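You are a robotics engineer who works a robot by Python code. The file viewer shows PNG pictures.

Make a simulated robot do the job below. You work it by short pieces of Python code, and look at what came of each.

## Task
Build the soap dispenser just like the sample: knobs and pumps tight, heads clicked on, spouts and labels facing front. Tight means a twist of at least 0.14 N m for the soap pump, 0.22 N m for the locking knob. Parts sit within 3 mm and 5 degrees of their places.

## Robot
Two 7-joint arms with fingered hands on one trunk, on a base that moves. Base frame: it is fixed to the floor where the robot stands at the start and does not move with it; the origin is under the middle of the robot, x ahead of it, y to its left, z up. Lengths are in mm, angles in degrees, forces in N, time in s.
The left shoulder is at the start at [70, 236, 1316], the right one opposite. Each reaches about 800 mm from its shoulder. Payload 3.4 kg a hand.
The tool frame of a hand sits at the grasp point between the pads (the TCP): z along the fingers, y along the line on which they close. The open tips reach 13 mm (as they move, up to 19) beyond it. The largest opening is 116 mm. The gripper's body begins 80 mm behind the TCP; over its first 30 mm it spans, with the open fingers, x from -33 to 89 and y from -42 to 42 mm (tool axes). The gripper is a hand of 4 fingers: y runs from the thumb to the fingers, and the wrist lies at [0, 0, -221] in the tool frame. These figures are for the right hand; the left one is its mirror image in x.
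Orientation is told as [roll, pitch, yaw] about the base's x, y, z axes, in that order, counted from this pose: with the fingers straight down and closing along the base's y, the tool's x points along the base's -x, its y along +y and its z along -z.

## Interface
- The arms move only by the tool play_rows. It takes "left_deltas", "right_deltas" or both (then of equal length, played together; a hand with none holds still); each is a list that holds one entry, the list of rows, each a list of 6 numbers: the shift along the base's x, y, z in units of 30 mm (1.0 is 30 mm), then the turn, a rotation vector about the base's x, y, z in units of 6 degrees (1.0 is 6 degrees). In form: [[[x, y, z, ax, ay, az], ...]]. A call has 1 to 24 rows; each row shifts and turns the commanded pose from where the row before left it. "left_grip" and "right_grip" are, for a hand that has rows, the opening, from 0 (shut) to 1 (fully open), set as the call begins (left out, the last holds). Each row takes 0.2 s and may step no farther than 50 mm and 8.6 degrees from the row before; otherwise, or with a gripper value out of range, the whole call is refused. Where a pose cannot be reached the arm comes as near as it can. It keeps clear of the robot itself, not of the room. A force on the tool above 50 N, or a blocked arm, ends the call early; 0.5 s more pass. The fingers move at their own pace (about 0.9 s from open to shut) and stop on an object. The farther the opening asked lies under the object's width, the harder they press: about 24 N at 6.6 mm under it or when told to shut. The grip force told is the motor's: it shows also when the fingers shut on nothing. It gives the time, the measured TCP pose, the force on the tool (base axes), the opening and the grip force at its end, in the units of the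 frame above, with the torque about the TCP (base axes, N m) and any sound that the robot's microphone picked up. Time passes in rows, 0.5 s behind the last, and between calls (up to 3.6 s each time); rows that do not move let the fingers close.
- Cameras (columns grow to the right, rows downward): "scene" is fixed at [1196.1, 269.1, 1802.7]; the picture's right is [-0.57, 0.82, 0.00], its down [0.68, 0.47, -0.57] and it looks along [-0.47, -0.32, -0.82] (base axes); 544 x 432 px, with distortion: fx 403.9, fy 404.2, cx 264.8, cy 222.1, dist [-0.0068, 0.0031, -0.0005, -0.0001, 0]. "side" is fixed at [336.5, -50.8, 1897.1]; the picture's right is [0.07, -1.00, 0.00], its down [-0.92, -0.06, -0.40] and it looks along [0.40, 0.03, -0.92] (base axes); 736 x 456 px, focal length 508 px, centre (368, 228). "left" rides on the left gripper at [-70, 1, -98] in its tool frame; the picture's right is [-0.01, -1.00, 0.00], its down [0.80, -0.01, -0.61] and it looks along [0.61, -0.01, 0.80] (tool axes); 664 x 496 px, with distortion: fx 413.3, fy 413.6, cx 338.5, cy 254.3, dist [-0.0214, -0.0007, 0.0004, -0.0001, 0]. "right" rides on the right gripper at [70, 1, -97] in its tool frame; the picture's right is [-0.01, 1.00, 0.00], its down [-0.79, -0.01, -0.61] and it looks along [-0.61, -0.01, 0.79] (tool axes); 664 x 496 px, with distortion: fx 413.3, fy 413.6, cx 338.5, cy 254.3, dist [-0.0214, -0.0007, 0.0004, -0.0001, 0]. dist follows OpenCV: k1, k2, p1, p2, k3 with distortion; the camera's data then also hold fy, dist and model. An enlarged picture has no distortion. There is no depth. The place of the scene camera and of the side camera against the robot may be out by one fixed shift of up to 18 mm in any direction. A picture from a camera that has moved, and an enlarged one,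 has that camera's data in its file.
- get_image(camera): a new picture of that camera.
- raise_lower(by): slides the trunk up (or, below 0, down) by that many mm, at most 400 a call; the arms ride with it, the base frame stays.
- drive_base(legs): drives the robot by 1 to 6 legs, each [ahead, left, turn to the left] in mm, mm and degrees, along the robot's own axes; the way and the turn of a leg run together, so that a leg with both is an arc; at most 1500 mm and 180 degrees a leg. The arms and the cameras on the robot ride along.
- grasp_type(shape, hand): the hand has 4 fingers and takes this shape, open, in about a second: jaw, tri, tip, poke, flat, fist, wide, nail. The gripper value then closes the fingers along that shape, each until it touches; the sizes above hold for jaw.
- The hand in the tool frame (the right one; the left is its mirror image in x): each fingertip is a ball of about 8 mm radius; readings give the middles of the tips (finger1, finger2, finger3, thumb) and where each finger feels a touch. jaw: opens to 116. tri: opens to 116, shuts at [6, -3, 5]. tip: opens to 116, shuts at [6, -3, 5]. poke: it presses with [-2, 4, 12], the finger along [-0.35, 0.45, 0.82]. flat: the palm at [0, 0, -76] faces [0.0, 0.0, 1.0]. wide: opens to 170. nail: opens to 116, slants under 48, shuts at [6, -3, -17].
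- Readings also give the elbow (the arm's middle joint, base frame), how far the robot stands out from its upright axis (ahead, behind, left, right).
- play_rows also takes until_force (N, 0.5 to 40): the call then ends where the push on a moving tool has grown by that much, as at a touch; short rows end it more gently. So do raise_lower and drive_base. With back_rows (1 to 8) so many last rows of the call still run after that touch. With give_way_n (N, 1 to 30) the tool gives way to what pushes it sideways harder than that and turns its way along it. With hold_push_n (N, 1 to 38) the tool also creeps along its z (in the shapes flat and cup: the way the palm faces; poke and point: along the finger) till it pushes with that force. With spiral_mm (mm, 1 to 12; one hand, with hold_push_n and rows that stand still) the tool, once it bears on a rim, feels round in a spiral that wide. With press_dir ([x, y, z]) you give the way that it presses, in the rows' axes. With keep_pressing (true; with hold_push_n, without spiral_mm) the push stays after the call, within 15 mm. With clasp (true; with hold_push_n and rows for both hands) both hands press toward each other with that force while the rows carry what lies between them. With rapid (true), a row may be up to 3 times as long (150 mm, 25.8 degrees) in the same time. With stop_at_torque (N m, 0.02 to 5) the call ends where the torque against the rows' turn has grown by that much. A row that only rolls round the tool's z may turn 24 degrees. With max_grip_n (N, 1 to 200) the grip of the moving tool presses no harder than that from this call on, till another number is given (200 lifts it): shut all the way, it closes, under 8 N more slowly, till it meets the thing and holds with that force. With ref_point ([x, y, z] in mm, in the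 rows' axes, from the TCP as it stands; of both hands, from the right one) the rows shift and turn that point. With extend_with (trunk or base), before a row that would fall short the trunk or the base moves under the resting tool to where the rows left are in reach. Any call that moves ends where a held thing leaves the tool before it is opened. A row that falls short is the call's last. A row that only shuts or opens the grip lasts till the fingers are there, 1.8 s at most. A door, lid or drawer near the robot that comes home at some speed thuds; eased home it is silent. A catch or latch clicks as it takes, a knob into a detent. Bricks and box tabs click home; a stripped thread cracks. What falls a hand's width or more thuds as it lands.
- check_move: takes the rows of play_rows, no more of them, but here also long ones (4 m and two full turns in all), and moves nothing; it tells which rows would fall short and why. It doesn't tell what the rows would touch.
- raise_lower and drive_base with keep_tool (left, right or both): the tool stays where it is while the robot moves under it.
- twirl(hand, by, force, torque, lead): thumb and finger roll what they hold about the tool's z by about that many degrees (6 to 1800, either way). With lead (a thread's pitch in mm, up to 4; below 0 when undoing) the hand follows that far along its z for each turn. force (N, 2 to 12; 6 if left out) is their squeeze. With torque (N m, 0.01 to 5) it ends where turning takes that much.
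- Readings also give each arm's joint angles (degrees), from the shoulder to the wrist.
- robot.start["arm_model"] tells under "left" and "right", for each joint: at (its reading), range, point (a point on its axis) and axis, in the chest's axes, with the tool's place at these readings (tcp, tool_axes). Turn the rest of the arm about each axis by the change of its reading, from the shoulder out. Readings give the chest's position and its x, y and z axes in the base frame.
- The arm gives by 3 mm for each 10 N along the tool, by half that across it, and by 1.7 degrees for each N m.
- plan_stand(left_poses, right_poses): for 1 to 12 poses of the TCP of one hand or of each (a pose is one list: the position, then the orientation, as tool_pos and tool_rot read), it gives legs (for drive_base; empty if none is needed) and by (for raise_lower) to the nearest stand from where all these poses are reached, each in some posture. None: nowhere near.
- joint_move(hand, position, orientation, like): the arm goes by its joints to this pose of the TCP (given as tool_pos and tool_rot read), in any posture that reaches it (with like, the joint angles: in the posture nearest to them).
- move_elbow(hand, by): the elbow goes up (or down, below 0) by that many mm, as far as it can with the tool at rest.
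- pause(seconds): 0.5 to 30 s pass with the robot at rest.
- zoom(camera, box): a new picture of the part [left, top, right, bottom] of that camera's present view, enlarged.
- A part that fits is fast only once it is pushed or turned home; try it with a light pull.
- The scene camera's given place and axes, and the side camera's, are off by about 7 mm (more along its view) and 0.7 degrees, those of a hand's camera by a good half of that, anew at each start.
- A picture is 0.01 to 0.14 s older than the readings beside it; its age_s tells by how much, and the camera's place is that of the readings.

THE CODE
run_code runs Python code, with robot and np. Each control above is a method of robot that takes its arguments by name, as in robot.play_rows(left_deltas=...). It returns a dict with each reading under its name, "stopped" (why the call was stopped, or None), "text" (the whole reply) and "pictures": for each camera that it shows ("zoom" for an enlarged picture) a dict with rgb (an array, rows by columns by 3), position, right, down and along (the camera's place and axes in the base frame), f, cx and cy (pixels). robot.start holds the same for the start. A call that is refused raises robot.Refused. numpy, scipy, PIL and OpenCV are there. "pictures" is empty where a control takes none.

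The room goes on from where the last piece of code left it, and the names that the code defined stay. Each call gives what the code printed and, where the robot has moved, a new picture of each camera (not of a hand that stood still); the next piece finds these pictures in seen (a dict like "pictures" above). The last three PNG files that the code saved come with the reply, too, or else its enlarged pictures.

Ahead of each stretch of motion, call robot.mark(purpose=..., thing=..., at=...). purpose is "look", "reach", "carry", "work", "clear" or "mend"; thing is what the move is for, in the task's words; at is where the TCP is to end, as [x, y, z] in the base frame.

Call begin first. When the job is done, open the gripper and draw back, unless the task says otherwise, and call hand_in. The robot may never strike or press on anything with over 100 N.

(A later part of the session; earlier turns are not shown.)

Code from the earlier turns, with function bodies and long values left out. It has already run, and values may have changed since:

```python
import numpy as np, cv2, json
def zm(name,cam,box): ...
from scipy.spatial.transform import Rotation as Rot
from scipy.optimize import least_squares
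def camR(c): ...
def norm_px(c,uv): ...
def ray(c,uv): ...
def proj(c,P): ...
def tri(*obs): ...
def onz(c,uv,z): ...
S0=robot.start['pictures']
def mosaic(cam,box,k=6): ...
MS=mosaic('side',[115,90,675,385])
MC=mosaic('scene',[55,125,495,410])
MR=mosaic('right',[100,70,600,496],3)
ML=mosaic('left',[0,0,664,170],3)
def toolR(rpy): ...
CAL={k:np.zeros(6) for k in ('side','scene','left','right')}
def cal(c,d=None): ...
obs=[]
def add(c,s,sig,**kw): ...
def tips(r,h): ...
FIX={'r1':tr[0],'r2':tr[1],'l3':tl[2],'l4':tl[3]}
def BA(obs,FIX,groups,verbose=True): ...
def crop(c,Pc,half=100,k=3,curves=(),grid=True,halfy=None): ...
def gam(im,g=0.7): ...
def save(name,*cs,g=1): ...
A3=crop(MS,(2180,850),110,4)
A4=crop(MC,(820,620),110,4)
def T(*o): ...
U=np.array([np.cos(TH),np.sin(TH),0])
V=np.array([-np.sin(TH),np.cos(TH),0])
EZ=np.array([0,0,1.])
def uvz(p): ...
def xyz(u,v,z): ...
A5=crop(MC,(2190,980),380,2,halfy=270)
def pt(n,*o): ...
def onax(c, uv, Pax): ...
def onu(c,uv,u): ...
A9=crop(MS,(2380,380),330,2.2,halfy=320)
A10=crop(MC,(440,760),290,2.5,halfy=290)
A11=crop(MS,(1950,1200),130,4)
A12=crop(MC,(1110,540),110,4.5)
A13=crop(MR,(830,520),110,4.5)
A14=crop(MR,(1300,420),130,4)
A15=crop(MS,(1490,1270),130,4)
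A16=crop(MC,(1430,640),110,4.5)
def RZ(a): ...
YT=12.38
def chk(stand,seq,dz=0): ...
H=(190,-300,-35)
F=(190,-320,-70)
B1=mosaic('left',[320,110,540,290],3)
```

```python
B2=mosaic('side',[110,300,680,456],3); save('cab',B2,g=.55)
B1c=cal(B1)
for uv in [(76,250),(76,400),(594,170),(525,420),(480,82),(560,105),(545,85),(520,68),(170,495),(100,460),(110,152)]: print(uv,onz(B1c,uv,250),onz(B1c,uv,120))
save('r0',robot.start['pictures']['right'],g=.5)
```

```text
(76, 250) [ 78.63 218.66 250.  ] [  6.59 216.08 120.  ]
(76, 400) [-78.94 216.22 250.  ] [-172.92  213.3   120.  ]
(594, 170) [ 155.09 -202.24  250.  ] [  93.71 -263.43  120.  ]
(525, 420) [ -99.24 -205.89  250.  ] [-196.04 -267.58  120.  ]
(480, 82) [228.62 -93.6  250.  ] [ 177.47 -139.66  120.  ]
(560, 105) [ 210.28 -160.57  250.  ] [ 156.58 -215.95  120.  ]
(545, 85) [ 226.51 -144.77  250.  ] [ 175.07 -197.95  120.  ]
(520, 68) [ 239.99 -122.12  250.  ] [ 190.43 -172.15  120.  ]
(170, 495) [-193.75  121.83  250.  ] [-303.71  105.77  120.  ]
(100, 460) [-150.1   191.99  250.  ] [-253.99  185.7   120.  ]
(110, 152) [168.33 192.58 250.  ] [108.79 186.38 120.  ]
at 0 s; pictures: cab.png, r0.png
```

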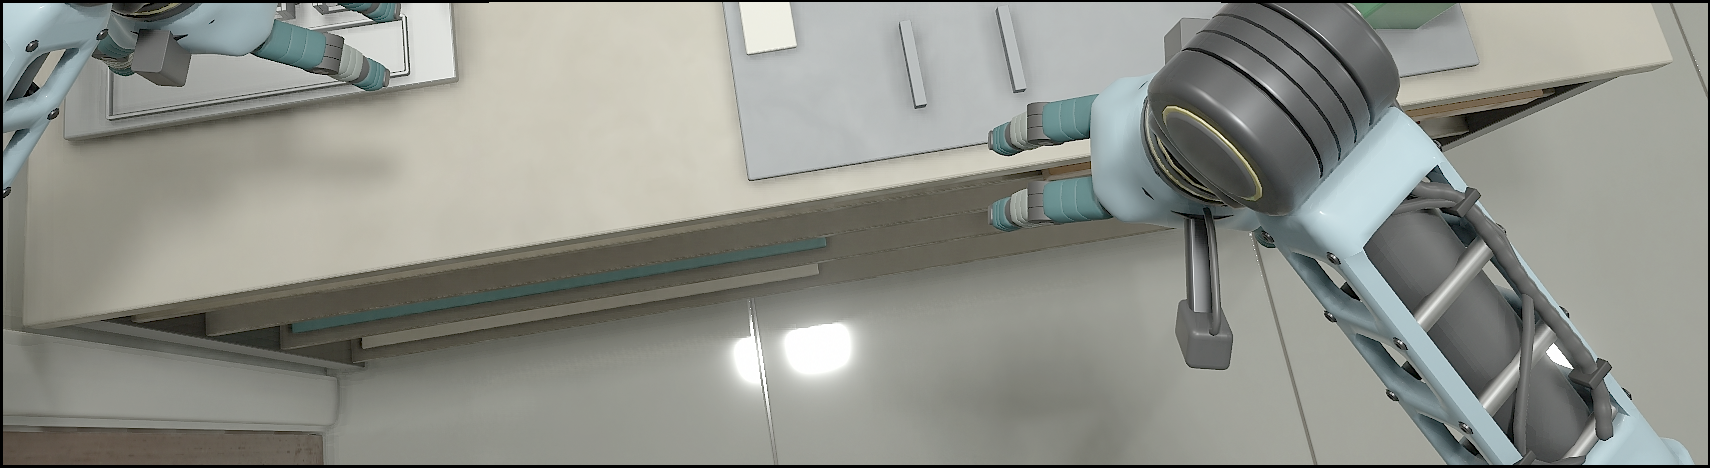

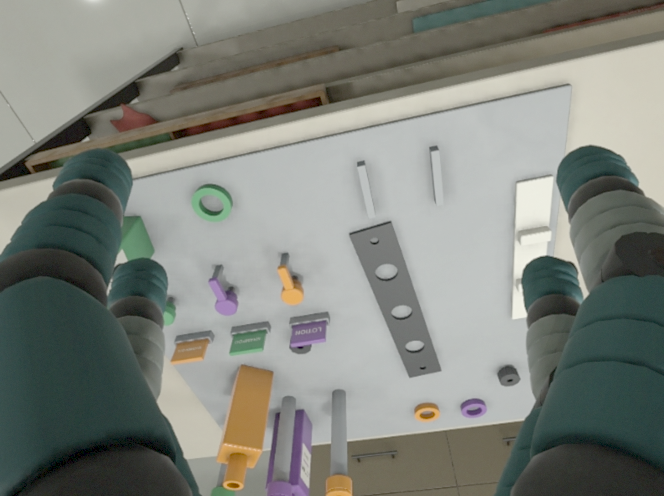

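```python
B2c=cal(B2)
for uv in [(366,366),(750,294),(1170,232)]: print(uvz(onz(B2c,uv,0)),uvz(onz(B2c,uv,60)))
for uv in [(22,327),(1671,63),(85,325)]: print(uvz(onz(B2c,uv,819)))
rc=dict(S0['right'],cam='right')
print(uvz(onz(cal(rc),(182,47),0)))
for uv in [(362,349),(818,273)]: print([uvz(onz(B2c,uv,z)) for z in (100,200)])
```

```text
[469.52 323.89   0.  ] [464.83 309.56  60.  ]
[ 479.84 -127.38    0.  ] [ 474.82 -127.38   60.  ]
[ 472.62 -635.26    0.  ] [ 467.83 -619.13   60.  ]
[464.62 352.06 819.  ]
[ 465.39 -795.98  819.  ]
[459.5  310.91 819.  ]
[ 469.99 -776.51   -0.  ]
[array([479.96, 303.5 , 100.  ]), array([471.12, 279.42, 200.  ])]
[array([ 481.96, -206.15,  100.  ]), array([ 473.01, -201.74,  200.  ])]
at 0 s; pictures: none, as the robot has not moved
```

```python
LAST=dict(robot.start)
LOG=[]
def upd(r,show=True):
    global LAST
    LAST={**LAST,**{k:v for k,v in r.items()}}; LOG.append({k:v for k,v in r.items() if k!='pictures'})
    if show: st(r)
    return r
def rel_yaw(r=None):
    R=toolR((r or LAST)['left_tool_rot']); return (np.degrees(np.arctan2(-R[1,0],-R[0,0]))-YT+270)%360-270
def st(r=None):
    r=r or LAST
    if 'left_tool_pos' not in r: print(r['text']); return
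    print('t',r['time'],'uvz',uvz(np.array(r['left_tool_pos'])),'rot',r['left_tool_rot'],'yaw',round(rel_yaw(r),1),'F',r['left_contact_force'],'M',r['left_wrist_torque'],'gap',r['left_finger_gap'],'gf',r['left_grasp_force'],'stopped',r['stopped'])
    known=('time:','left_tool','left_contact_force:','left_wrist_torque:','left_finger_gap','left_grasp_force','left_shape','left_fingertips','left_joint','left_elbow','right_','trunk travel','robot x','stands out','chest ')
    ex=[l for l in r['text'].split('\n') if l and not l.startswith(known)]
    if ex: print('   ',' | '.join(ex))
def info():
    r=LAST; b=r['robot x, y, heading']
    print('joints',r['left_joint angles'],'elbow',uvz(np.array(r['left_elbow'])),'base',uvz(np.array([b[0],b[1],0]))[:2],round(b[2]-YT,1),'chest z',r['chest position'][2]); print('tips',r['left_fingertips'])
def arc_leg(ru,rv,rel):
    x,y,h=LAST['robot x, y, heading']; d=(RZ(-h)@(xyz(ru,rv,0)-[x,y,0]))[:2]; th=np.radians(rel+YT-h)
    if abs(th)>1e-3:
        M=np.array([[np.sin(th),-(1-np.cos(th))],[1-np.cos(th),np.sin(th)]])/th; d=np.linalg.solve(M,d)
    return [float(d[0]),float(d[1]),float(np.degrees(th))]
def mark(p,thing,u,v,z): robot.mark(purpose=p,thing=thing,at=[round(float(a),1) for a in xyz(u,v,z)])
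mark('reach','lotion tag',714.5,-437.5,869)
leg=arc_leg(90,-250,-40); print(leg)
r=upd(robot.drive_base(legs=[leg])); info(); print(r['text'])
```

```text
[190.82566082414888, -187.45678357229298, -27.62]
t 2.7 uvz [ 642.36 -405.24 1083.3 ] rot [0.0, 0.1, -27.6] yaw -40.0 F [0.4, 0.6, -0.5] M [-0.03, 0.01, -0.02] gap 115.9 gf 0.0 stopped None
joints [53.1, 33.2, -37.4, 89.4, 55.8, -115.5, 123.8] elbow [ 537.87 -142.43 1191.6 ] base [  93.25 -251.03] -39.8 chest z 1315.6
tips [[-18.2, 66.6, 4.7], [19.6, 66.5, 4.5], [18.5, -66.4, 5.2], [-19.5, -66.5, 5.0]]
time: 2.7
left_tool_pos: [714.3, -258.1, 1083.3]
left_tool_rot: [0.0, 0.1, -27.6]
left_contact_force: [0.4, 0.6, -0.5]
left_wrist_torque: [-0.03, 0.01, -0.02]
left_finger_gap: 115.9
left_grasp_force: 0.0
left_shape: jaw
left_fingertips: [[-18.2, 66.6, 4.7], [19.6, 66.5, 4.5], [18.5, -66.4, 5.2], [-19.5, -66.5, 5.0]]
left_joint angles: [53.1, 33.2, -37.4, 89.4, 55.8, -115.5, 123.8]
left_elbow: [555.9, -23.8, 1191.6]
right_tool_pos: [449.7, -647.3, 1106.2]
right_tool_rot: [0.0, 0.1, -27.6]
right_contact_force: [-0.3, -0.5, 0.1]
right_wrist_torque: [-0.03, 0.01, 0.01]
right_finger_gap: 116.0
right_grasp_force: 0.1
right_shape: jaw
right_fingertips: [[18.7, 66.7, 5.0], [-18.9, 66.6, 4.7], [-18.5, -65.9, 4.9], [19.1, -65.5, 5.8]]
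right_joint angles: [55.3, 45.1, -44.0, 105.2, 70.4, -113.8, -43.9]
right_elbow: [171.9, -712.0, 1216.4]
trunk travel left (down, up): [-822.0, 118.0]
robot x, y, heading: [144.9, -225.2, -27.4]
stands out: [620.0, 263.0, 449.0, 493.0]
chest position: [144.3, -225.6, 1315.6]
chest axes: [[0.886, -0.4637, -0.0025], [0.4637, 0.886, -0.0004], [0.0024, -0.0008, 1.0]]
at 3 s; pictures: scene, right, left, side
```

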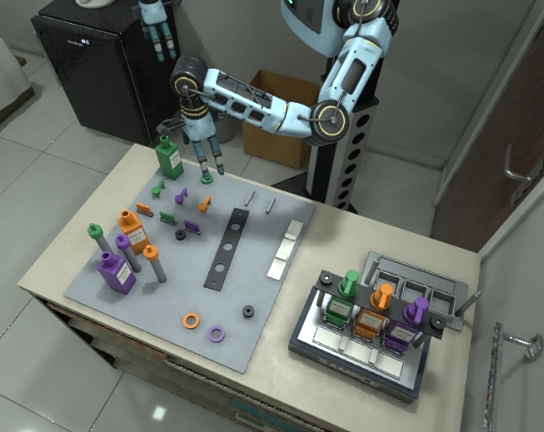

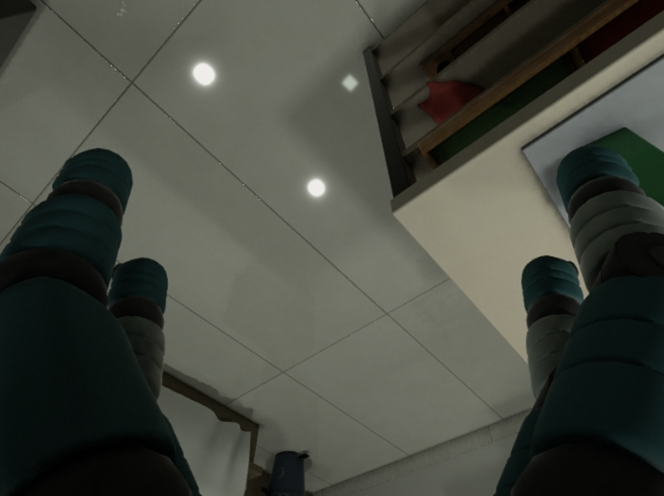

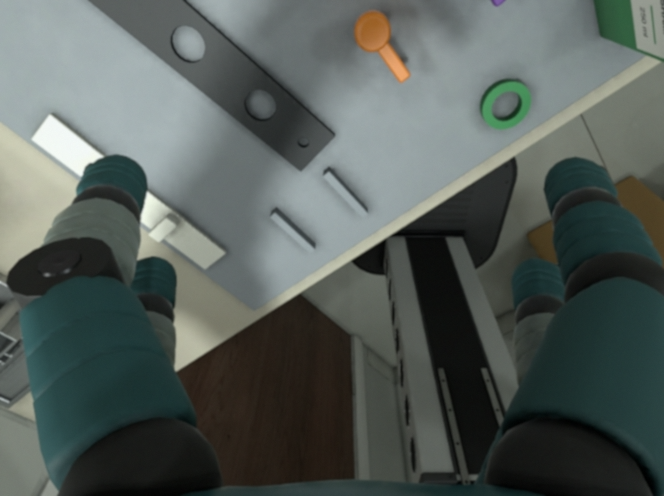

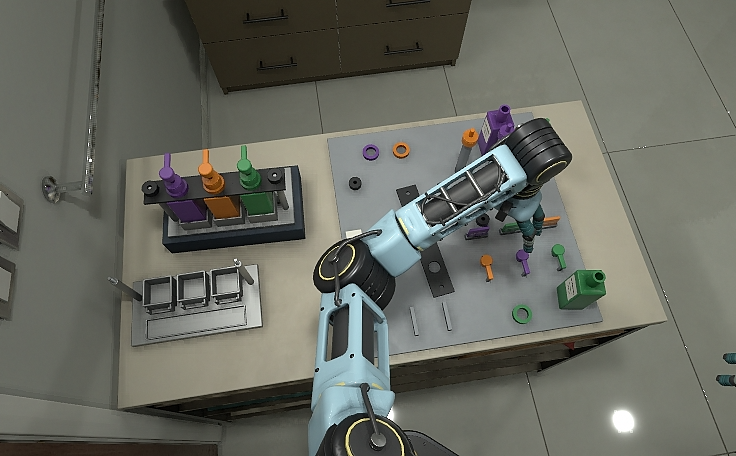

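```python
MS2=mosaic('side',[105,250,275,355]); L1=mosaic('left',[0,0,664,330],3); L1['state']=dict(LOG[-1])
A20=crop(MS2,(510,315),510,1.8,halfy=315)
save('a1',A20,g=.9); save('a2',L1,g=.8)
```

```text
at 3 s; pictures: a1.png, a2.png
```

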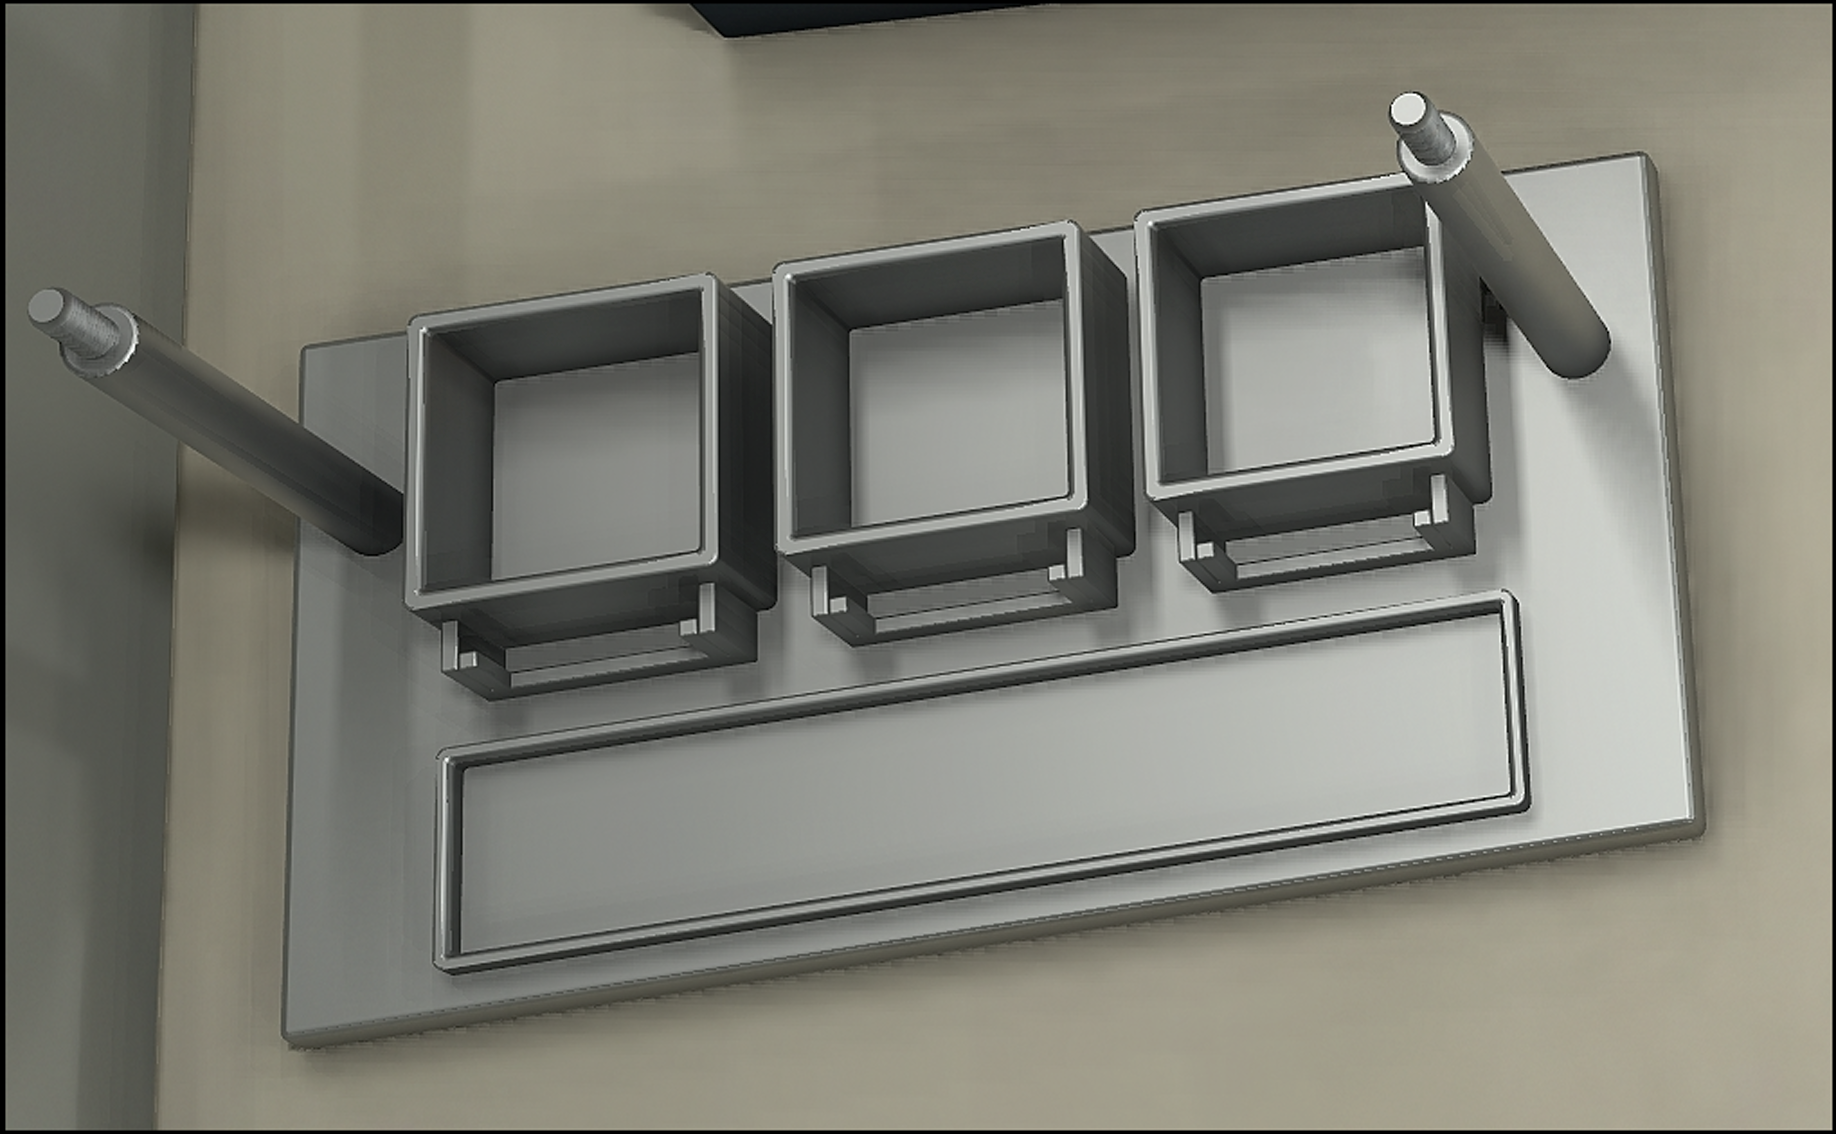

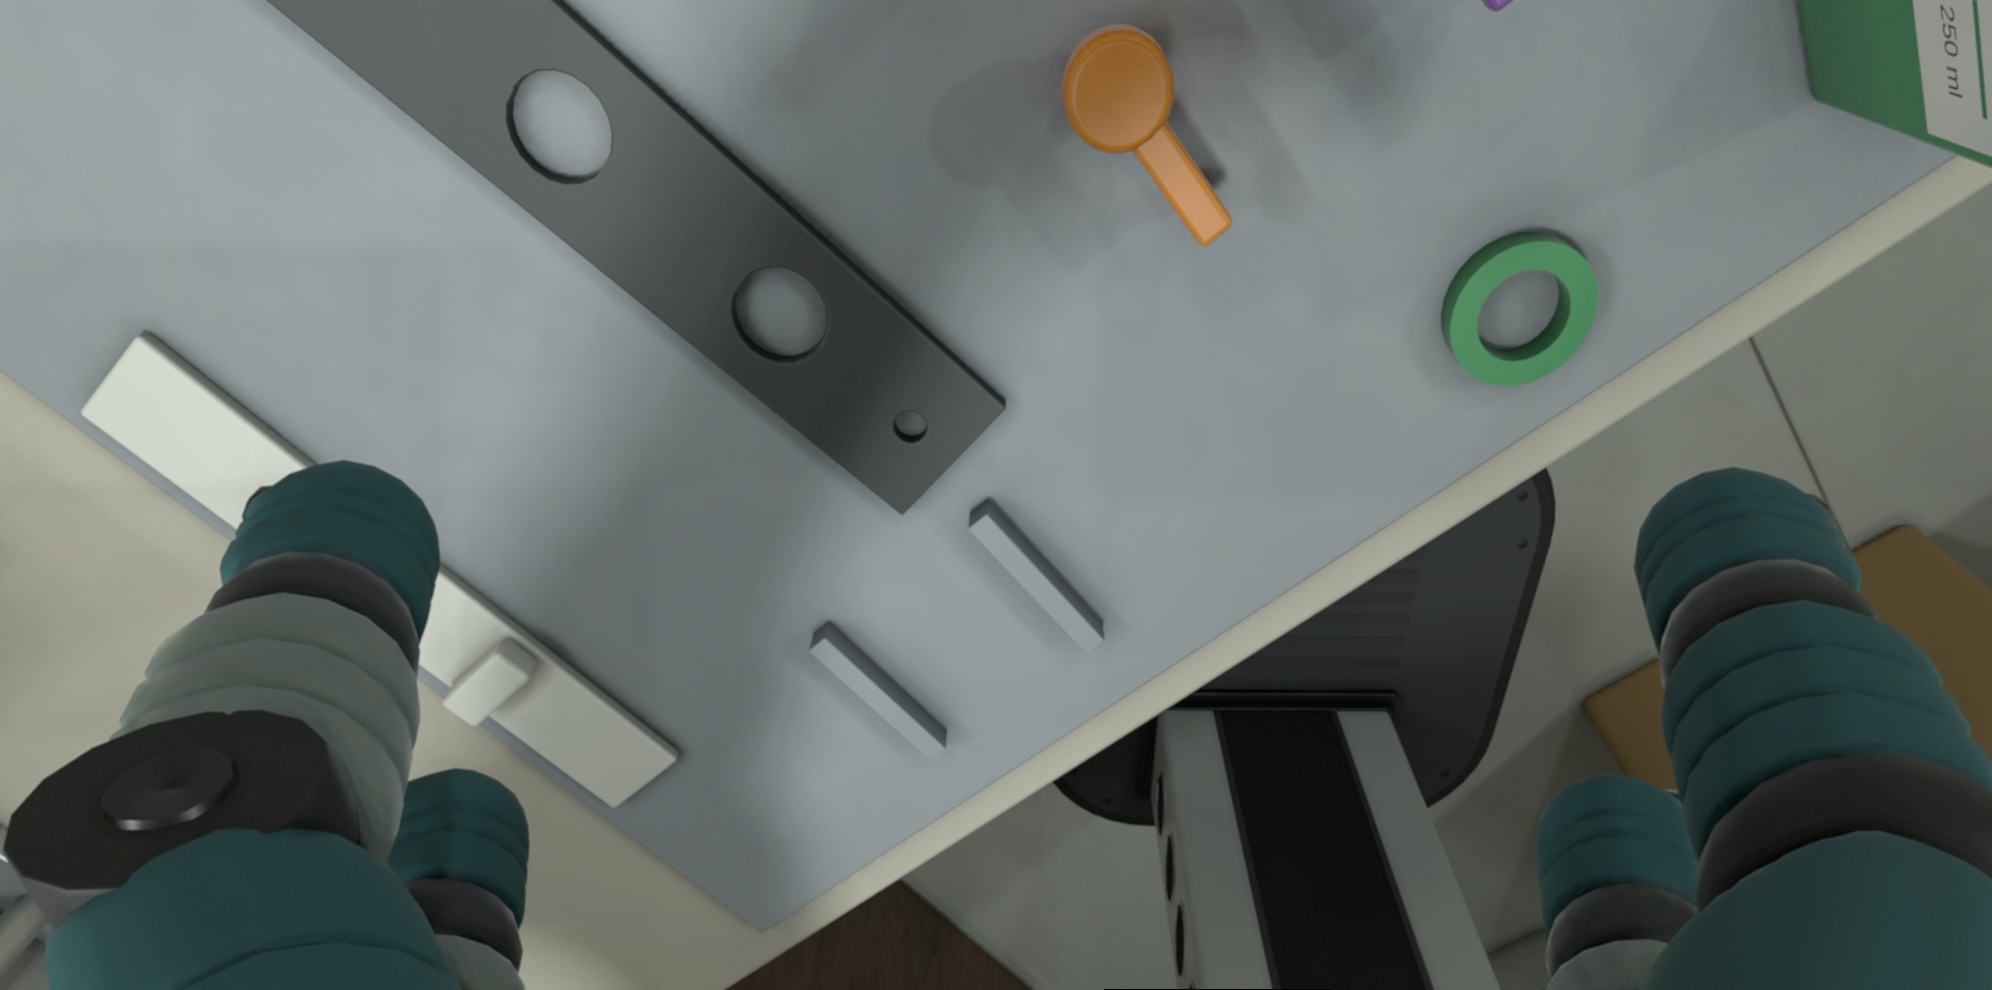

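```python
from scipy.ndimage import map_coordinates, gaussian_filter1d
RT=np.array([U,V,EZ]).T   # uvz -> xyz
def o_circle(r,n=28,c=(0,0),hole=False):
    a=(np.arange(n)+.5)*2*np.pi/n; N=np.c_[np.cos(a),np.sin(a)]
    return np.array(c)+r*N,(-N if hole else N)
def o_rect(a,b,n=(8,8),c=(0,0),hole=False,m=.85):
    s=np.linspace(-m,m,n[0]); t=np.linspace(-m,m,n[1]); o0=np.ones(n[0]); o1=np.ones(n[1])
    Pn=np.vstack([np.c_[s*a,o0*b],np.c_[s*a,-o0*b],np.c_[o1*a,t*b],np.c_[-o1*a,t*b]])
    N=np.vstack([np.c_[0*o0,o0],np.c_[0*o0,-o0],np.c_[o1,0*o1],np.c_[-o1,0*o1]])
    return Pn+np.array(c),(-N if hole else N)
def place(out,u,v,yaw,z):
    Pn,N=out; R=RT@RZ(yaw)
    return np.c_[Pn,np.zeros(len(Pn))]@R.T+xyz(u,v,z),np.c_[N,np.zeros(len(N))]@R.T
def prism(out,u,v,yaw,zt,zb,cp,mode='sil'):
    Pw,Nw=place(out,u,v,yaw,zt); d=cp-Pw; vis=np.einsum('ij,ij->i',d/np.linalg.norm(d,axis=1)[:,None],Nw)
    Tn=np.cross(EZ,Nw); w=np.ones(len(Pw))
    if mode=='sil': Pw=Pw.copy(); Pw[vis>0,2]=zb; w=(np.abs(vis)>0.04)*1.
    elif mode=='far': w=(vis<-0.02)*1.
    elif mode=='near': w=(vis>0.15)*1.
    elif mode=='top': w=((vis<0)|(vis>0.15))*1.
    elif mode=='bot': Pw=Pw.copy(); Pw[:,2]=zb; w=(vis>0.1)*1.
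    return Pw,Tn,w
def cylsil(u,v,r,z0,z1,cp,n=8):
    c=xyz(u,v,0); d=(cp-c)[:2]; D=np.linalg.norm(d); a0=np.arctan2(d[1],d[0]); b=np.arccos(min(r/D,.99)); zs=np.linspace(z0,z1,n)
    Pw=np.vstack([np.c_[np.full(n,c[0]+r*np.cos(a0+s*b)),np.full(n,c[1]+r*np.sin(a0+s*b)),zs] for s in (1,-1)])
    return Pw,np.tile(EZ,(2*n,1)),np.ones(2*n)
def cat(*cs): return tuple(np.concatenate([c[i] for c in cs]) for i in range(3))
def edges(c,cc,Pw,Tn,w,win,thr=2.0):
    q=np.atleast_2d(proj(cc,Pw)); t=np.atleast_2d(proj(cc,Pw+0.2*Tn))-q; t/=np.linalg.norm(t,axis=1)[:,None]+1e-9; n=np.c_[-t[:,1],t[:,0]]
    s=np.arange(-win-4,win+4.01,.25); H,W=c['rgb'].shape[:2]
    prof=0
    for k in (-1.5,0,1.5):
        X=q[:,0,None]+n[:,0,None]*s+k*t[:,0,None]; Y=q[:,1,None]+n[:,1,None]*s+k*t[:,1,None]
        prof=prof+cv2.remap(c['rgb'],X.astype(np.float32),Y.astype(np.float32),cv2.INTER_LINEAR).astype(float)/3
    g=np.linalg.norm(gaussian_filter1d(prof,4,axis=1,order=1)*4,axis=2)
    gw=g*np.exp(-.5*(s/(win*.8))**2)*(np.abs(s)<=win); i=gw.argmax(1); ar=np.arange(len(i))
    for _ in range(6):
        i=np.clip(i+(g[ar,np.minimum(i+1,len(s)-1)]>g[ar,i])*1-(g[ar,np.maximum(i-1,0)]>g[ar,i])*1,1,len(s)-2)
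    a,b,d=g[ar,i-1],g[ar,i],g[ar,i+1]; off=s[i]+.25*np.clip(.5*(a-d)/np.minimum(a-2*b+d,-1e-6),-1,1)
    ok=w*(b>thr)*(np.abs(off)<win)*(q[:,0]>8)*(q[:,0]<W-8)*(q[:,1]>8)*(q[:,1]<H-8)*(((Pw-cc['position'])@cc['along'])>20)
    if 'mask' in c: ok=ok*(c['mask'][np.clip(q[:,1].astype(int),0,H-1),np.clip(q[:,0].astype(int),0,W-1)]==0)
    return q+n*off[:,None],n,ok
def calp(c,p=None):
    d=CAL[c['cam']] if (p is None or 'cam_'+c['cam'] not in p) else p['cam_'+c['cam']]
    e=c.get('dp',np.zeros(6)) if (p is None or 'dp_'+c.get('id','') not in p) else p['dp_'+c['id']]
    o=cal(c,d)
    if np.any(e):   # error of the TCP reading: shift and turn about the TCP
        R=Rot.from_rotvec(np.radians(e[3:])).as_matrix(); t=c['tcp']
        o['position']=t+e[:3]+R@(o['position']-t)
        for k in ('right','down','along'): o[k]=R@o[k]
    return o
def efit(p,free,items,wins=(8,4,3),prior=None,sig=0.8,verbose=True,thr=2.0):
    p={k:np.array(v,float) for k,v in p.items()}; sizes=[p[k].size for k in free]
    def un(x):
        q=dict(p); i=0
        for k,s in zip(free,sizes): q[k]=x[i:i+s].reshape(p[k].shape); i+=s
        return q
    x=np.concatenate([p[k].ravel() for k in free])
    for win in wins:
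        q=un(x); E=[]; cps=[]
        for c,fn in items:
            cc=calp(c,q); cps.append(cc['position']); E.append(edges(c,cc,*fn(q,cc['position']),win,thr))
        def res(x,split=False):
            q=un(x); r=[]; cc={}
            for (c,fn),(t,n,ok),cp in zip(items,E,cps):
                if id(c) not in cc: cc[id(c)]=calp(c,q)
                e=np.einsum('ij,ij->i',np.atleast_2d(proj(cc[id(c)],fn(q,cp)[0]))-t,n)[ok>0]
                if split: r.append(e); continue
                s=max(sig,win/4); e=e/s; r.append(np.sign(e)*np.sqrt(np.log1p(e*e))*s/sig*c.get('wt',1)*0.6)
            if split: return r
            if prior: r+=[np.ravel(a) for a in prior(q)]
            return np.concatenate(r)
        s=least_squares(res,x,max_nfev=12); x=s.x
    q=un(x)
    try: sd=np.sqrt(np.diag(np.linalg.inv(s.jac.T@s.jac))); q['_sd']={k:v for k,v in un(sd).items() if k in free}
    except Exception: q['_sd']={}
    if verbose: print('fit',[(len(e),round(float(np.median(np.abs(e))),2) if len(e) else None) for e in res(x,True)])
    return q
def overlay(c,p,fns,Pc=None,half=100,k=3,halfy=None):
    cc=calp(c,p); pts=np.vstack([(lambda a:a[0][a[2]>0])(fn(p,cc['position'])) for fn in fns])
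    q=np.atleast_2d(proj(cc,pts)); ctr=(q.min(0)+q.max(0))/2 if Pc is None else (proj(cc,Pc) if len(Pc)==3 else Pc)
    o=crop(c,ctr,half,k,halfy=halfy); q=np.atleast_2d(proj(calp(o,p),pts))
    for a in q:
        if np.all(np.abs(a)<5000): cv2.circle(o['rgb'],(int(a[0]*16),int(a[1]*16)),22,(255,0,0),-1,cv2.LINE_AA,4)
    return o
def handpic(name,box=(0,0,664,496),k=3):
    c=mosaic('left',list(box),k); c['id']=name; c['tcp']=np.array(LAST['left_tool_pos']); c['state']=dict(LOG[-1]); c['dp']=np.zeros(6); HP[name]=c; return c
HP={}
L1.update(id='L1',tcp=np.array(LAST['left_tool_pos']),dp=np.zeros(6)); HP['L1']=L1
ML.update(id='L0',tcp=np.array(robot.start['left_tool_pos']),dp=np.zeros(6)); MR.update(id='R0',tcp=np.array(robot.start['right_tool_pos']),dp=np.zeros(6))
add(L1,1,1.5,h2=(559,126),h3=(780,314),h4=(910,426),barNR=(1005,407),barNL=(902,514),railFR=(987,514),railFL=(970,526),ringg=(1524,316))
add(A11,1,5,barNL=(371,694),barNR=(876,549),railFL=(583,812),railFR=(666,799))
add(A12,1,5,barNL=(747,382),barNR=(339,289),railFL=(678,212),railFR=(615,192))
add(A13,1,5,barNL=(696,224),barNR=(126,394),railFL=(481,146),railFR=(385,162))
add(A20,1,3,postL=(47,305),postR=(1408,108)); add(A5,1,3,postL=(1502,571))
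GR=[['matFL','matFR','matNR','matNL'],['ringp','ringo','ringg'],['k1','k2'],['h0','h1','h2','h3','h4','barNL','barNR'],['bp','bo','bg'],['so','sp','sg'],['skp','skg'],['baseNR','baseNL'],['postL','postR']]
P=BA(obs,FIX,GR,False); print(CAL)
for n in P: print(n,uvz(P[n]),max(np.abs(proj(cal(o[0]),P[n])-o[2]).max()/o[3] for o in obs if o[1]==n).round(1),end='; ')
```

```text
{'side': array([ 6.05,  0.91, 12.44, -0.05,  0.14,  0.41]), 'scene': array([-12.7 ,  -0.96,  -4.22,   0.05,   0.29,  -0.12]), 'left': array([-0.72,  0.37, -5.  , -0.03, -0.24,  0.18]), 'right': array([ 1.09, -1.23,  0.06, -0.34, -0.13,  0.01])}
barNL [ 587.44 -311.77  836.12] 0.6; barNR [ 593.25 -358.62  836.18] 0.5; baseNL [586.12 321.74 831.95] 0.6; baseNR [584.83  54.48 831.92] 1.1; bg [ 541.07 -596.4   984.8 ] 1.6; bo [ 812.46 -548.72  984.76] 0.8; bp [ 932.1  -522.13  984.76] 0.7; h0 [ 839.89 -304.63  836.16] 0.6; h1 [ 792.65 -310.33  836.14] 0.6; h2 [ 723.14 -318.74  836.15] 0.6; h3 [ 653.97 -327.4   836.12] 0.6; h4 [ 606.57 -333.13  836.12] 0.5; k1 [ 880.51 -186.57  848.43] 0.5; k2 [ 744.12 -455.92  848.45] 0.5; matFL [1020.8  -138.54  829.14] 0.5; matFR [1018.89 -654.71  829.11] 0.5; matNL [ 484.97 -136.24  829.11] 1.0; matNR [ 483.63 -652.43  829.12] 0.0; postL [684.21 305.26 973.  ] 1.3; postR [683.31  70.27 972.97] 0.9; railFL [ 572.8  -326.83  841.54] 0.7; railFR [ 572.68 -334.1   841.75] 0.2; ringg [ 522.15 -486.36  839.15] 0.3; ringo [ 955.82 -310.16  839.13] 0.5; ringp [ 961.81 -236.95  839.11] 0.8; sg [ 880.61 -595.98 1000.1 ] 0.7; skg [ 819.18  -27.06 1035.5 ] 0.4; skp [ 828.42  208.15 1035.51] 0.3; so [ 880.31 -435.91 1000.12] 0.7; sp [ 880.23 -515.82 1000.08] 0.8; tNR [ 463.82 -793.39  818.3 ] 0.5; r1 [ 404.92 -258.83 1100.03] 0.7; r2 [ 441.62 -266.99 1100.27] 1.0; l3 [ 530.78   55.15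 1079.1 ] 0.7; l4 [ 567.89   46.97 1079.3 ] 0.6;
at 3 s; pictures: none, as the robot has not moved
```

```python
def sync():
    global CMD
    CMD=np.r_[uvz(np.array(LAST['left_tool_pos'])),rel_yaw()]
def meas(): return np.r_[uvz(np.array(LAST['left_tool_pos'])),rel_yaw()]
def mkrows(wps,step=42,rstep=8.2,blend=40,start=None,acc=14):
    pts=[np.array(CMD if start is None else start,float)]+[np.array(w,float) for w in wps]
    dense=[pts[0]]
    for i in range(1,len(pts)):
        a,b=pts[i-1],pts[i]
        if i<len(pts)-1:
            c=pts[i+1]; la=np.linalg.norm((b-a)[:3])+1e-6; lc=np.linalg.norm((c-b)[:3])+1e-6
            bl=blend[i-1] if hasattr(blend,'__len__') else blend
            p0=b+(a-b)*min(bl/la,.5 if i>1 else .9); p2=b+(c-b)*min(bl/lc,.5 if i<len(pts)-2 else .9)
            s=dense[-1]; dense+=[s+(p0-s)*t for t in np.linspace(0,1,40)[1:]]
            dense+=[(1-t)**2*p0+2*t*(1-t)*b+t*t*p2 for t in np.linspace(0,1,30)[1:]]
        else:
            s=dense[-1]; dense+=[s+(b-s)*t for t in np.linspace(0,1,40)[1:]]
    D=np.array(dense); d=np.diff(D,axis=0)
    ds=np.maximum(np.linalg.norm(d[:,:3],axis=1)/step,np.abs(d[:,3])/rstep)+1e-9; S=np.r_[0,np.cumsum(ds)]
    a=min(acc/step,1.); n=1
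    while True:
        k=np.arange(n); vv=np.minimum(1,np.minimum((k+1)*a,(n-k)*a))
        if vv.sum()>=S[-1]: break
        n+=1
    sk=np.r_[0,np.cumsum(vv)]/vv.sum()*S[-1]
    Q=np.array([np.interp(sk,S,D[:,j]) for j in range(4)]).T; dq=np.diff(Q,axis=0)
    return [[float(x) for x in list(xyz(*q[:3])/30)+[0,0,q[3]/6]] for q in dq],Q
def play(rows,grip=None,show=True,**kw):
    global CMD
    if grip is not None: kw['left_grip']=float(np.clip(grip/116.,0,1))
    r=upd(robot.play_rows(left_deltas=[rows],**kw),show)
    d=np.sum(rows,axis=0); CMD=CMD+np.r_[uvz(d[:3]*30),d[5]*6]
    return r
def go(wps,grip=None,step=42,blend=40,rstep=8.2,acc=14,still=0,check=True,**kw):
    rows,Q=mkrows(wps,step,rstep,blend,acc=acc); rows+=[[0.]*6]*still
    if len(rows)>24: rows,Q=mkrows(wps,49,8.5,blend,acc=25)
    chunks=[rows] if len(rows)<=24 else [rows[:len(rows)//2],rows[len(rows)//2:]]
    if check:
        t=robot.check_move(left_deltas=[rows if len(rows)<=24 else [list(np.sum(rows[i:i+2],axis=0)) for i in range(0,len(rows),2)]])['text']
        if not t.startswith('every row is in reach'): raise RuntimeError(t)
    for i,ch in enumerate(chunks):
        r=play(ch,grip if i==0 else None,**kw)
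        if r['stopped']: break
    print('    rows',len(rows),'meas-cmd',meas()-CMD); return r
r=upd(robot.drive_base(legs=[arc_leg(170,-322,-40)])); info()
assert not r['stopped']
r=upd(robot.raise_lower(by=-100)); info(); sync()
L2=handpic('L2',(0,0,664,330)); save('a1',cv2.resize(L2['rgb'],None,fx=.6,fy=.6,interpolation=cv2.INTER_AREA),g=.8)
```

```text
t 4.5 uvz [ 720.26 -480.39 1083.4 ] rot [-0.1, 0.3, -27.8] yaw -40.2 F [-0.4, 0.1, -0.3] M [0.0, -0.01, 0.04] gap 115.9 gf 0.2 stopped None
joints [53.2, 33.2, -37.5, 89.2, 55.8, -115.5, 123.7] elbow [ 614.55 -213.83 1190.7 ] base [ 170.01 -320.19] -40.2 chest z 1315.2
tips [[-18.2, 66.6, 4.7], [19.6, 66.5, 4.5], [18.5, -66.4, 5.2], [-19.5, -66.5, 5.0]]
t 6.2 uvz [ 718.07 -479.6   984.6 ] rot [0.0, 0.0, -27.8] yaw -40.2 F [0.0, 0.4, 0.4] M [0.02, 0.04, -0.02] gap 115.9 gf 0.1 stopped None
joints [53.2, 33.1, -37.4, 89.3, 55.8, -115.5, 123.8] elbow [ 614.92 -214.93 1092.6 ] base [ 170.01 -320.19] -40.2 chest z 1217.4
tips [[-18.2, 66.6, 4.7], [19.6, 66.5, 4.5], [18.5, -66.4, 5.2], [-19.5, -66.5, 5.0]]
at 6 s; pictures: scene, right, left, side, a1.png
```

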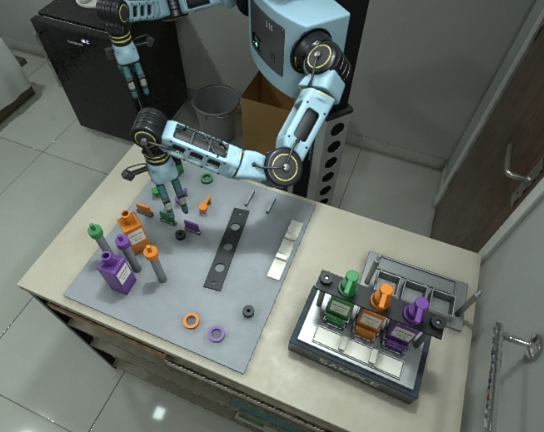

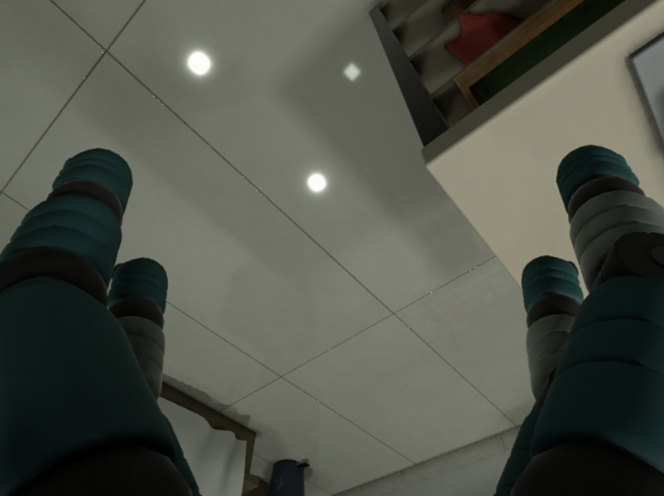

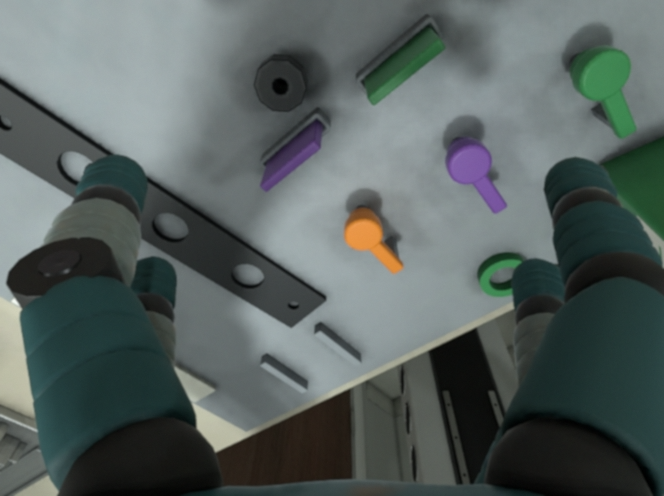

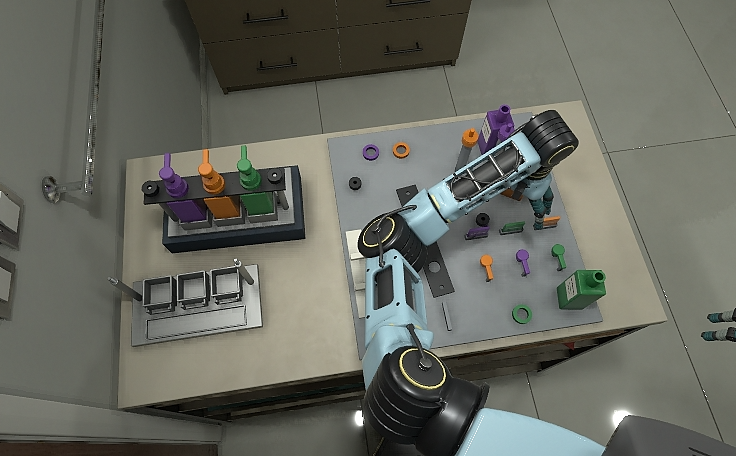

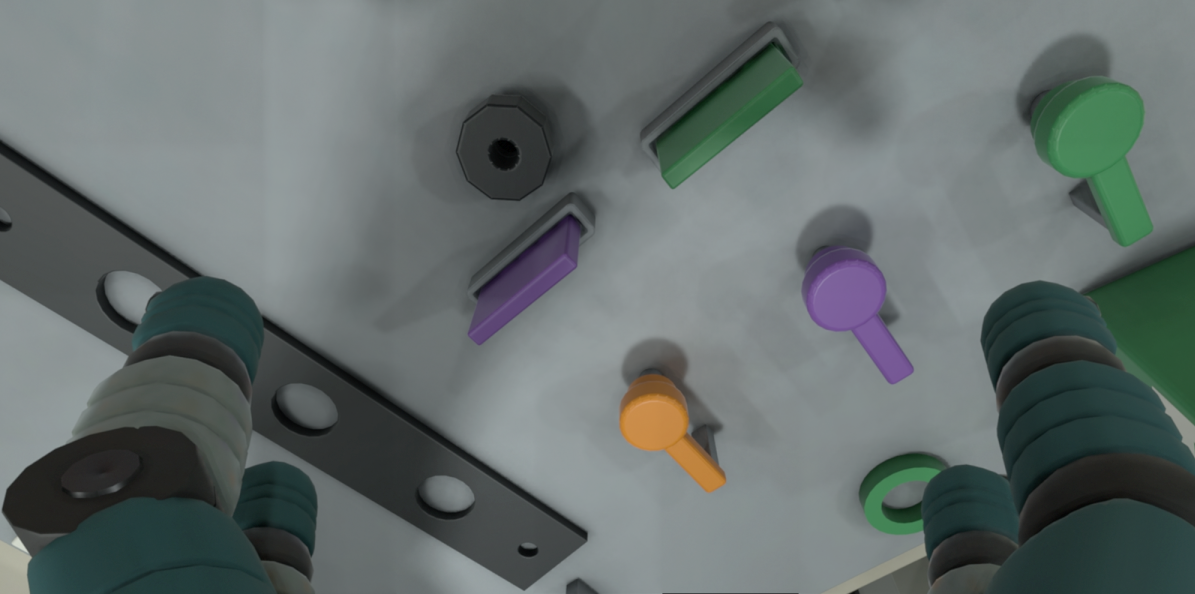

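```python
r=go([(712.5,-436,960,-82),(712.5,-436,905,-90)],grip=30); info()
L3=handpic('L3',(0,0,664,496)); save('a2',cv2.resize(L3['rgb'],None,fx=.6,fy=.6,interpolation=cv2.INTER_AREA),g=.8)
```

```text
t 9.1 uvz [ 711.05 -434.65  903.7 ] rot [0.1, 0.3, -77.6] yaw -90.0 F [0.9, -0.2, 0.4] M [0.01, 0.0, -0.02] gap 28.6 gf 0.1 stopped None
    left joints allow a turn about the tool's z of: [250.0, -110.0]
    rows 9 meas-cmd [-1.45  1.35 -1.3   0.02]
joints [53.0, 50.2, -57.0, 96.3, 67.5, -95.2, 78.6] elbow [ 625.01 -142.82 1108.5 ] base [ 170.01 -320.19] -40.2 chest z 1214.3
tips [[-19.2, 23.0, 4.7], [18.6, 22.8, 5.4], [18.6, -22.8, 4.8], [-19.1, -22.6, 4.8]]
at 9 s; pictures: scene, left, side, a2.png
```

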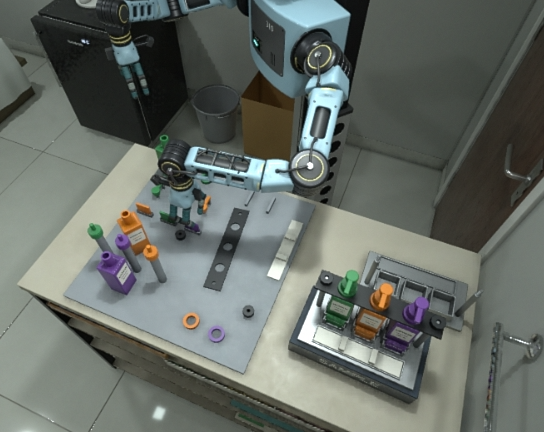

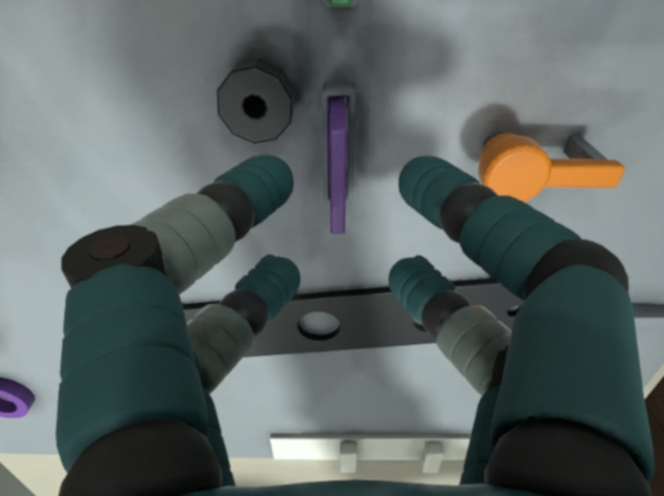

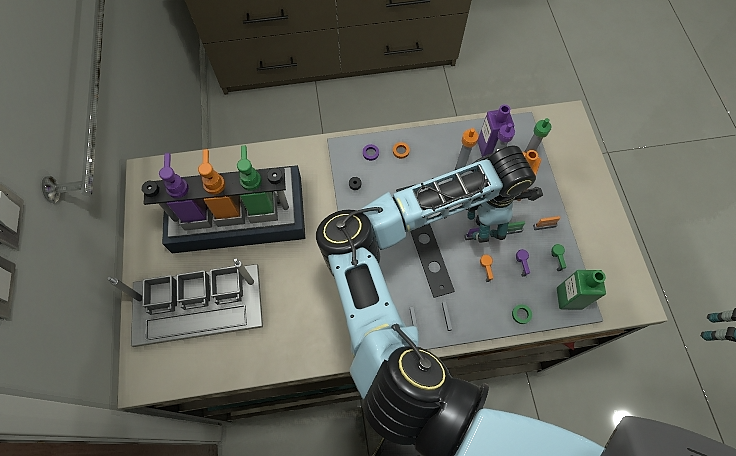

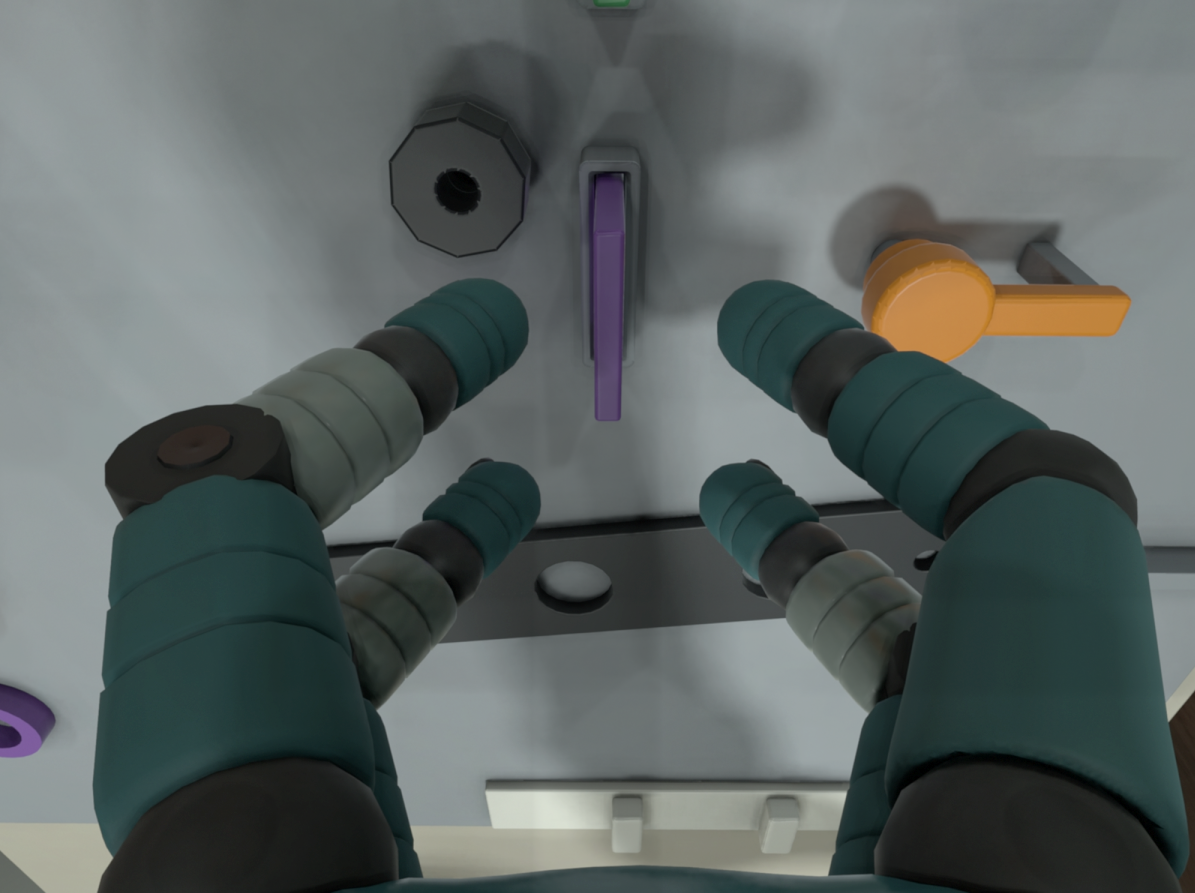

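```python
def o_poly(R,n,c=(0,0),per=3):
    a=np.arange(n)*2*np.pi/n; Vx=R*np.c_[np.cos(a),np.sin(a)]; Pn=[];N=[]
    for i in range(n):
        for t in np.linspace(.25,.75,per): Pn.append(Vx[i]*(1-t)+Vx[(i+1)%n]*t); N.append([np.cos(a[i]+np.pi/n),np.sin(a[i]+np.pi/n)])
    return np.array(Pn)+c,np.array(N)
def f_bar(p,cp,key='bar'):
    u,v,yaw,z=p[key]; hl,hw,rb,rs,p1,p2,t=p['bard']
    outs=[o_rect(hl,hw,(24,6),m=.93)]+[o_circle(rb,20,(s*p1,0),True) for s in (-1,0,1)]+[o_circle(rs,12,(s*p2,0),True) for s in (-1,1)]
    return cat(*[prism(o,u,v,yaw,z,z-t,cp) for o in outs])
def f_ring(k):
    def f(p,cp):
        ro,ri,h=p['ringd']; u,v=p[k][:2]; z=p[k][2] if len(p[k])>2 else p['zm']+h
        return cat(prism(o_circle(ro),u,v,0,z,z-h,cp,'top'),prism(o_circle(ri,hole=True),u,v,0,z,z-h,cp,'top'))
    return f
def f_knob(k):
    def f(p,cp):
        R,rh,z=p['knobd']; u,v,yaw=p[k][:3]; z=p[k][3] if len(p[k])>3 else z
        return cat(prism(o_poly(R,10),u,v,yaw,z,z-15,cp,'far'),prism(o_circle(rh,14,hole=True),u,v,0,z,z-5,cp,'top'))
    return f
def f_mouth(k):
    def f(p,cp):
        ro,ri,z=p['mouthd']; u,v=p[k][:2]; z=p[k][2] if len(p[k])>2 else z
        return cat(prism(o_circle(ro,20),u,v,0,z,z-5,cp,'top'),prism(o_circle(ri,20,hole=True),u,v,0,z,z-5,cp,'top'))
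    return f
def f_tag(k):
    def f(p,cp):
        hw,ht,z=p['tagd']; u,v,yaw=p[k][:3]; z=p[k][3] if len(p[k])>3 else z
        return prism(o_rect(ht,hw,(3,10),m=.7),u,v,yaw,z,z-30,cp,'top')
    return f
def f_tips(c):
    s=c['state']; R=toolR(s['left_tool_rot']); t0=np.array(s['left_tool_pos']); tp=np.array(s['left_fingertips'])
    ym=np.abs(tp[:,1]).mean(); tp=np.c_[np.sign(tp[:,0])*19,np.sign(tp[:,1])*ym,np.full(4,5.)]
    def f(p,cp):
        out=[]; r=p['tipr']
        for a in tp:
            C=t0+R@a; d=C-cp; D=np.linalg.norm(d); d/=D; fd=R@np.array([0,-np.sign(a[1])*.5,.85]); e1=fd-d*(fd@d); e1/=np.linalg.norm(e1); e2=np.cross(d,e1)
            an=np.radians(np.linspace(-55,55,12)); rr=r*np.sqrt(1-(r/D)**2)
            out.append((C-d*r*r/D+rr*(np.outer(np.cos(an),e1)+np.outer(np.sin(an),e2)),np.outer(-np.sin(an),e1)+np.outer(np.cos(an),e2),np.ones(12)))
        return cat(*out)
    return f
for c,pts in ((L2,dict(k2=(504,154),h2=(305,409),h3=(446,497),h4=(528,549),barNR=(588,540),barNL=(525,590))),(L3,dict(k2=(457,191),h2=(573,587)))):
    add(c,1/.6,3,**pts)
add(L3,1/.6,3,tagFL=(595,420),tagNL=(620,420),tagFR=(594,234),tagNR=(623,234)); add(A3,1,5,tagFL=(236,384),tagFR=(698,316),tagNR=(713,367),tagNL=(243,437)); add(A4,1,5,tagFL=(578,381),tagFR=(251,265),tagNR=(272,229),tagNL=(597,344))
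P=BA(obs,FIX,GR,False); print(CAL)
for n in ('h0','h2','h4','k1','k2','tagFL','tagNR','postL','postR','bp'): print(n,uvz(P[n]),end='; ')
def tv(c): 
    c2=dict(c); c2.pop('id',None); c2['dp']=np.zeros(6); return c2
tp0={'tipr':np.array(8.)}
save('a1',overlay(tv(L3),tp0,[f_tips(L3)],half=450,k=1,halfy=300),overlay(tv(L2),tp0,[f_tips(L2)],Pc=(400,680),half=300,k=1,halfy=300))
```

```text
{'side': array([ 5.78,  0.82, 10.86,  0.01,  0.11,  0.43]), 'scene': array([-13.41,   1.49,  -8.14,   0.03,   0.3 ,  -0.1 ]), 'left': array([-0.63, -0.75, -7.65, -0.  , -0.37,  0.13]), 'right': array([ 1.46, -0.86,  0.5 , -0.3 , -0.17,  0.02])}
h0 [ 842.74 -304.74  833.7 ]; h2 [ 725.97 -318.67  833.66]; h4 [ 608.41 -333.19  833.64]; k1 [ 883.63 -186.15  845.84]; k2 [ 746.99 -457.06  845.8 ]; tagFL [ 716.79 -414.23  870.38]; tagNR [ 711.31 -457.39  870.66]; postL [686.4  307.76 971.17]; postR [685.43  71.72 971.13]; bp [ 935.11 -523.11  983.24];
at 9 s; pictures: a1.png
```

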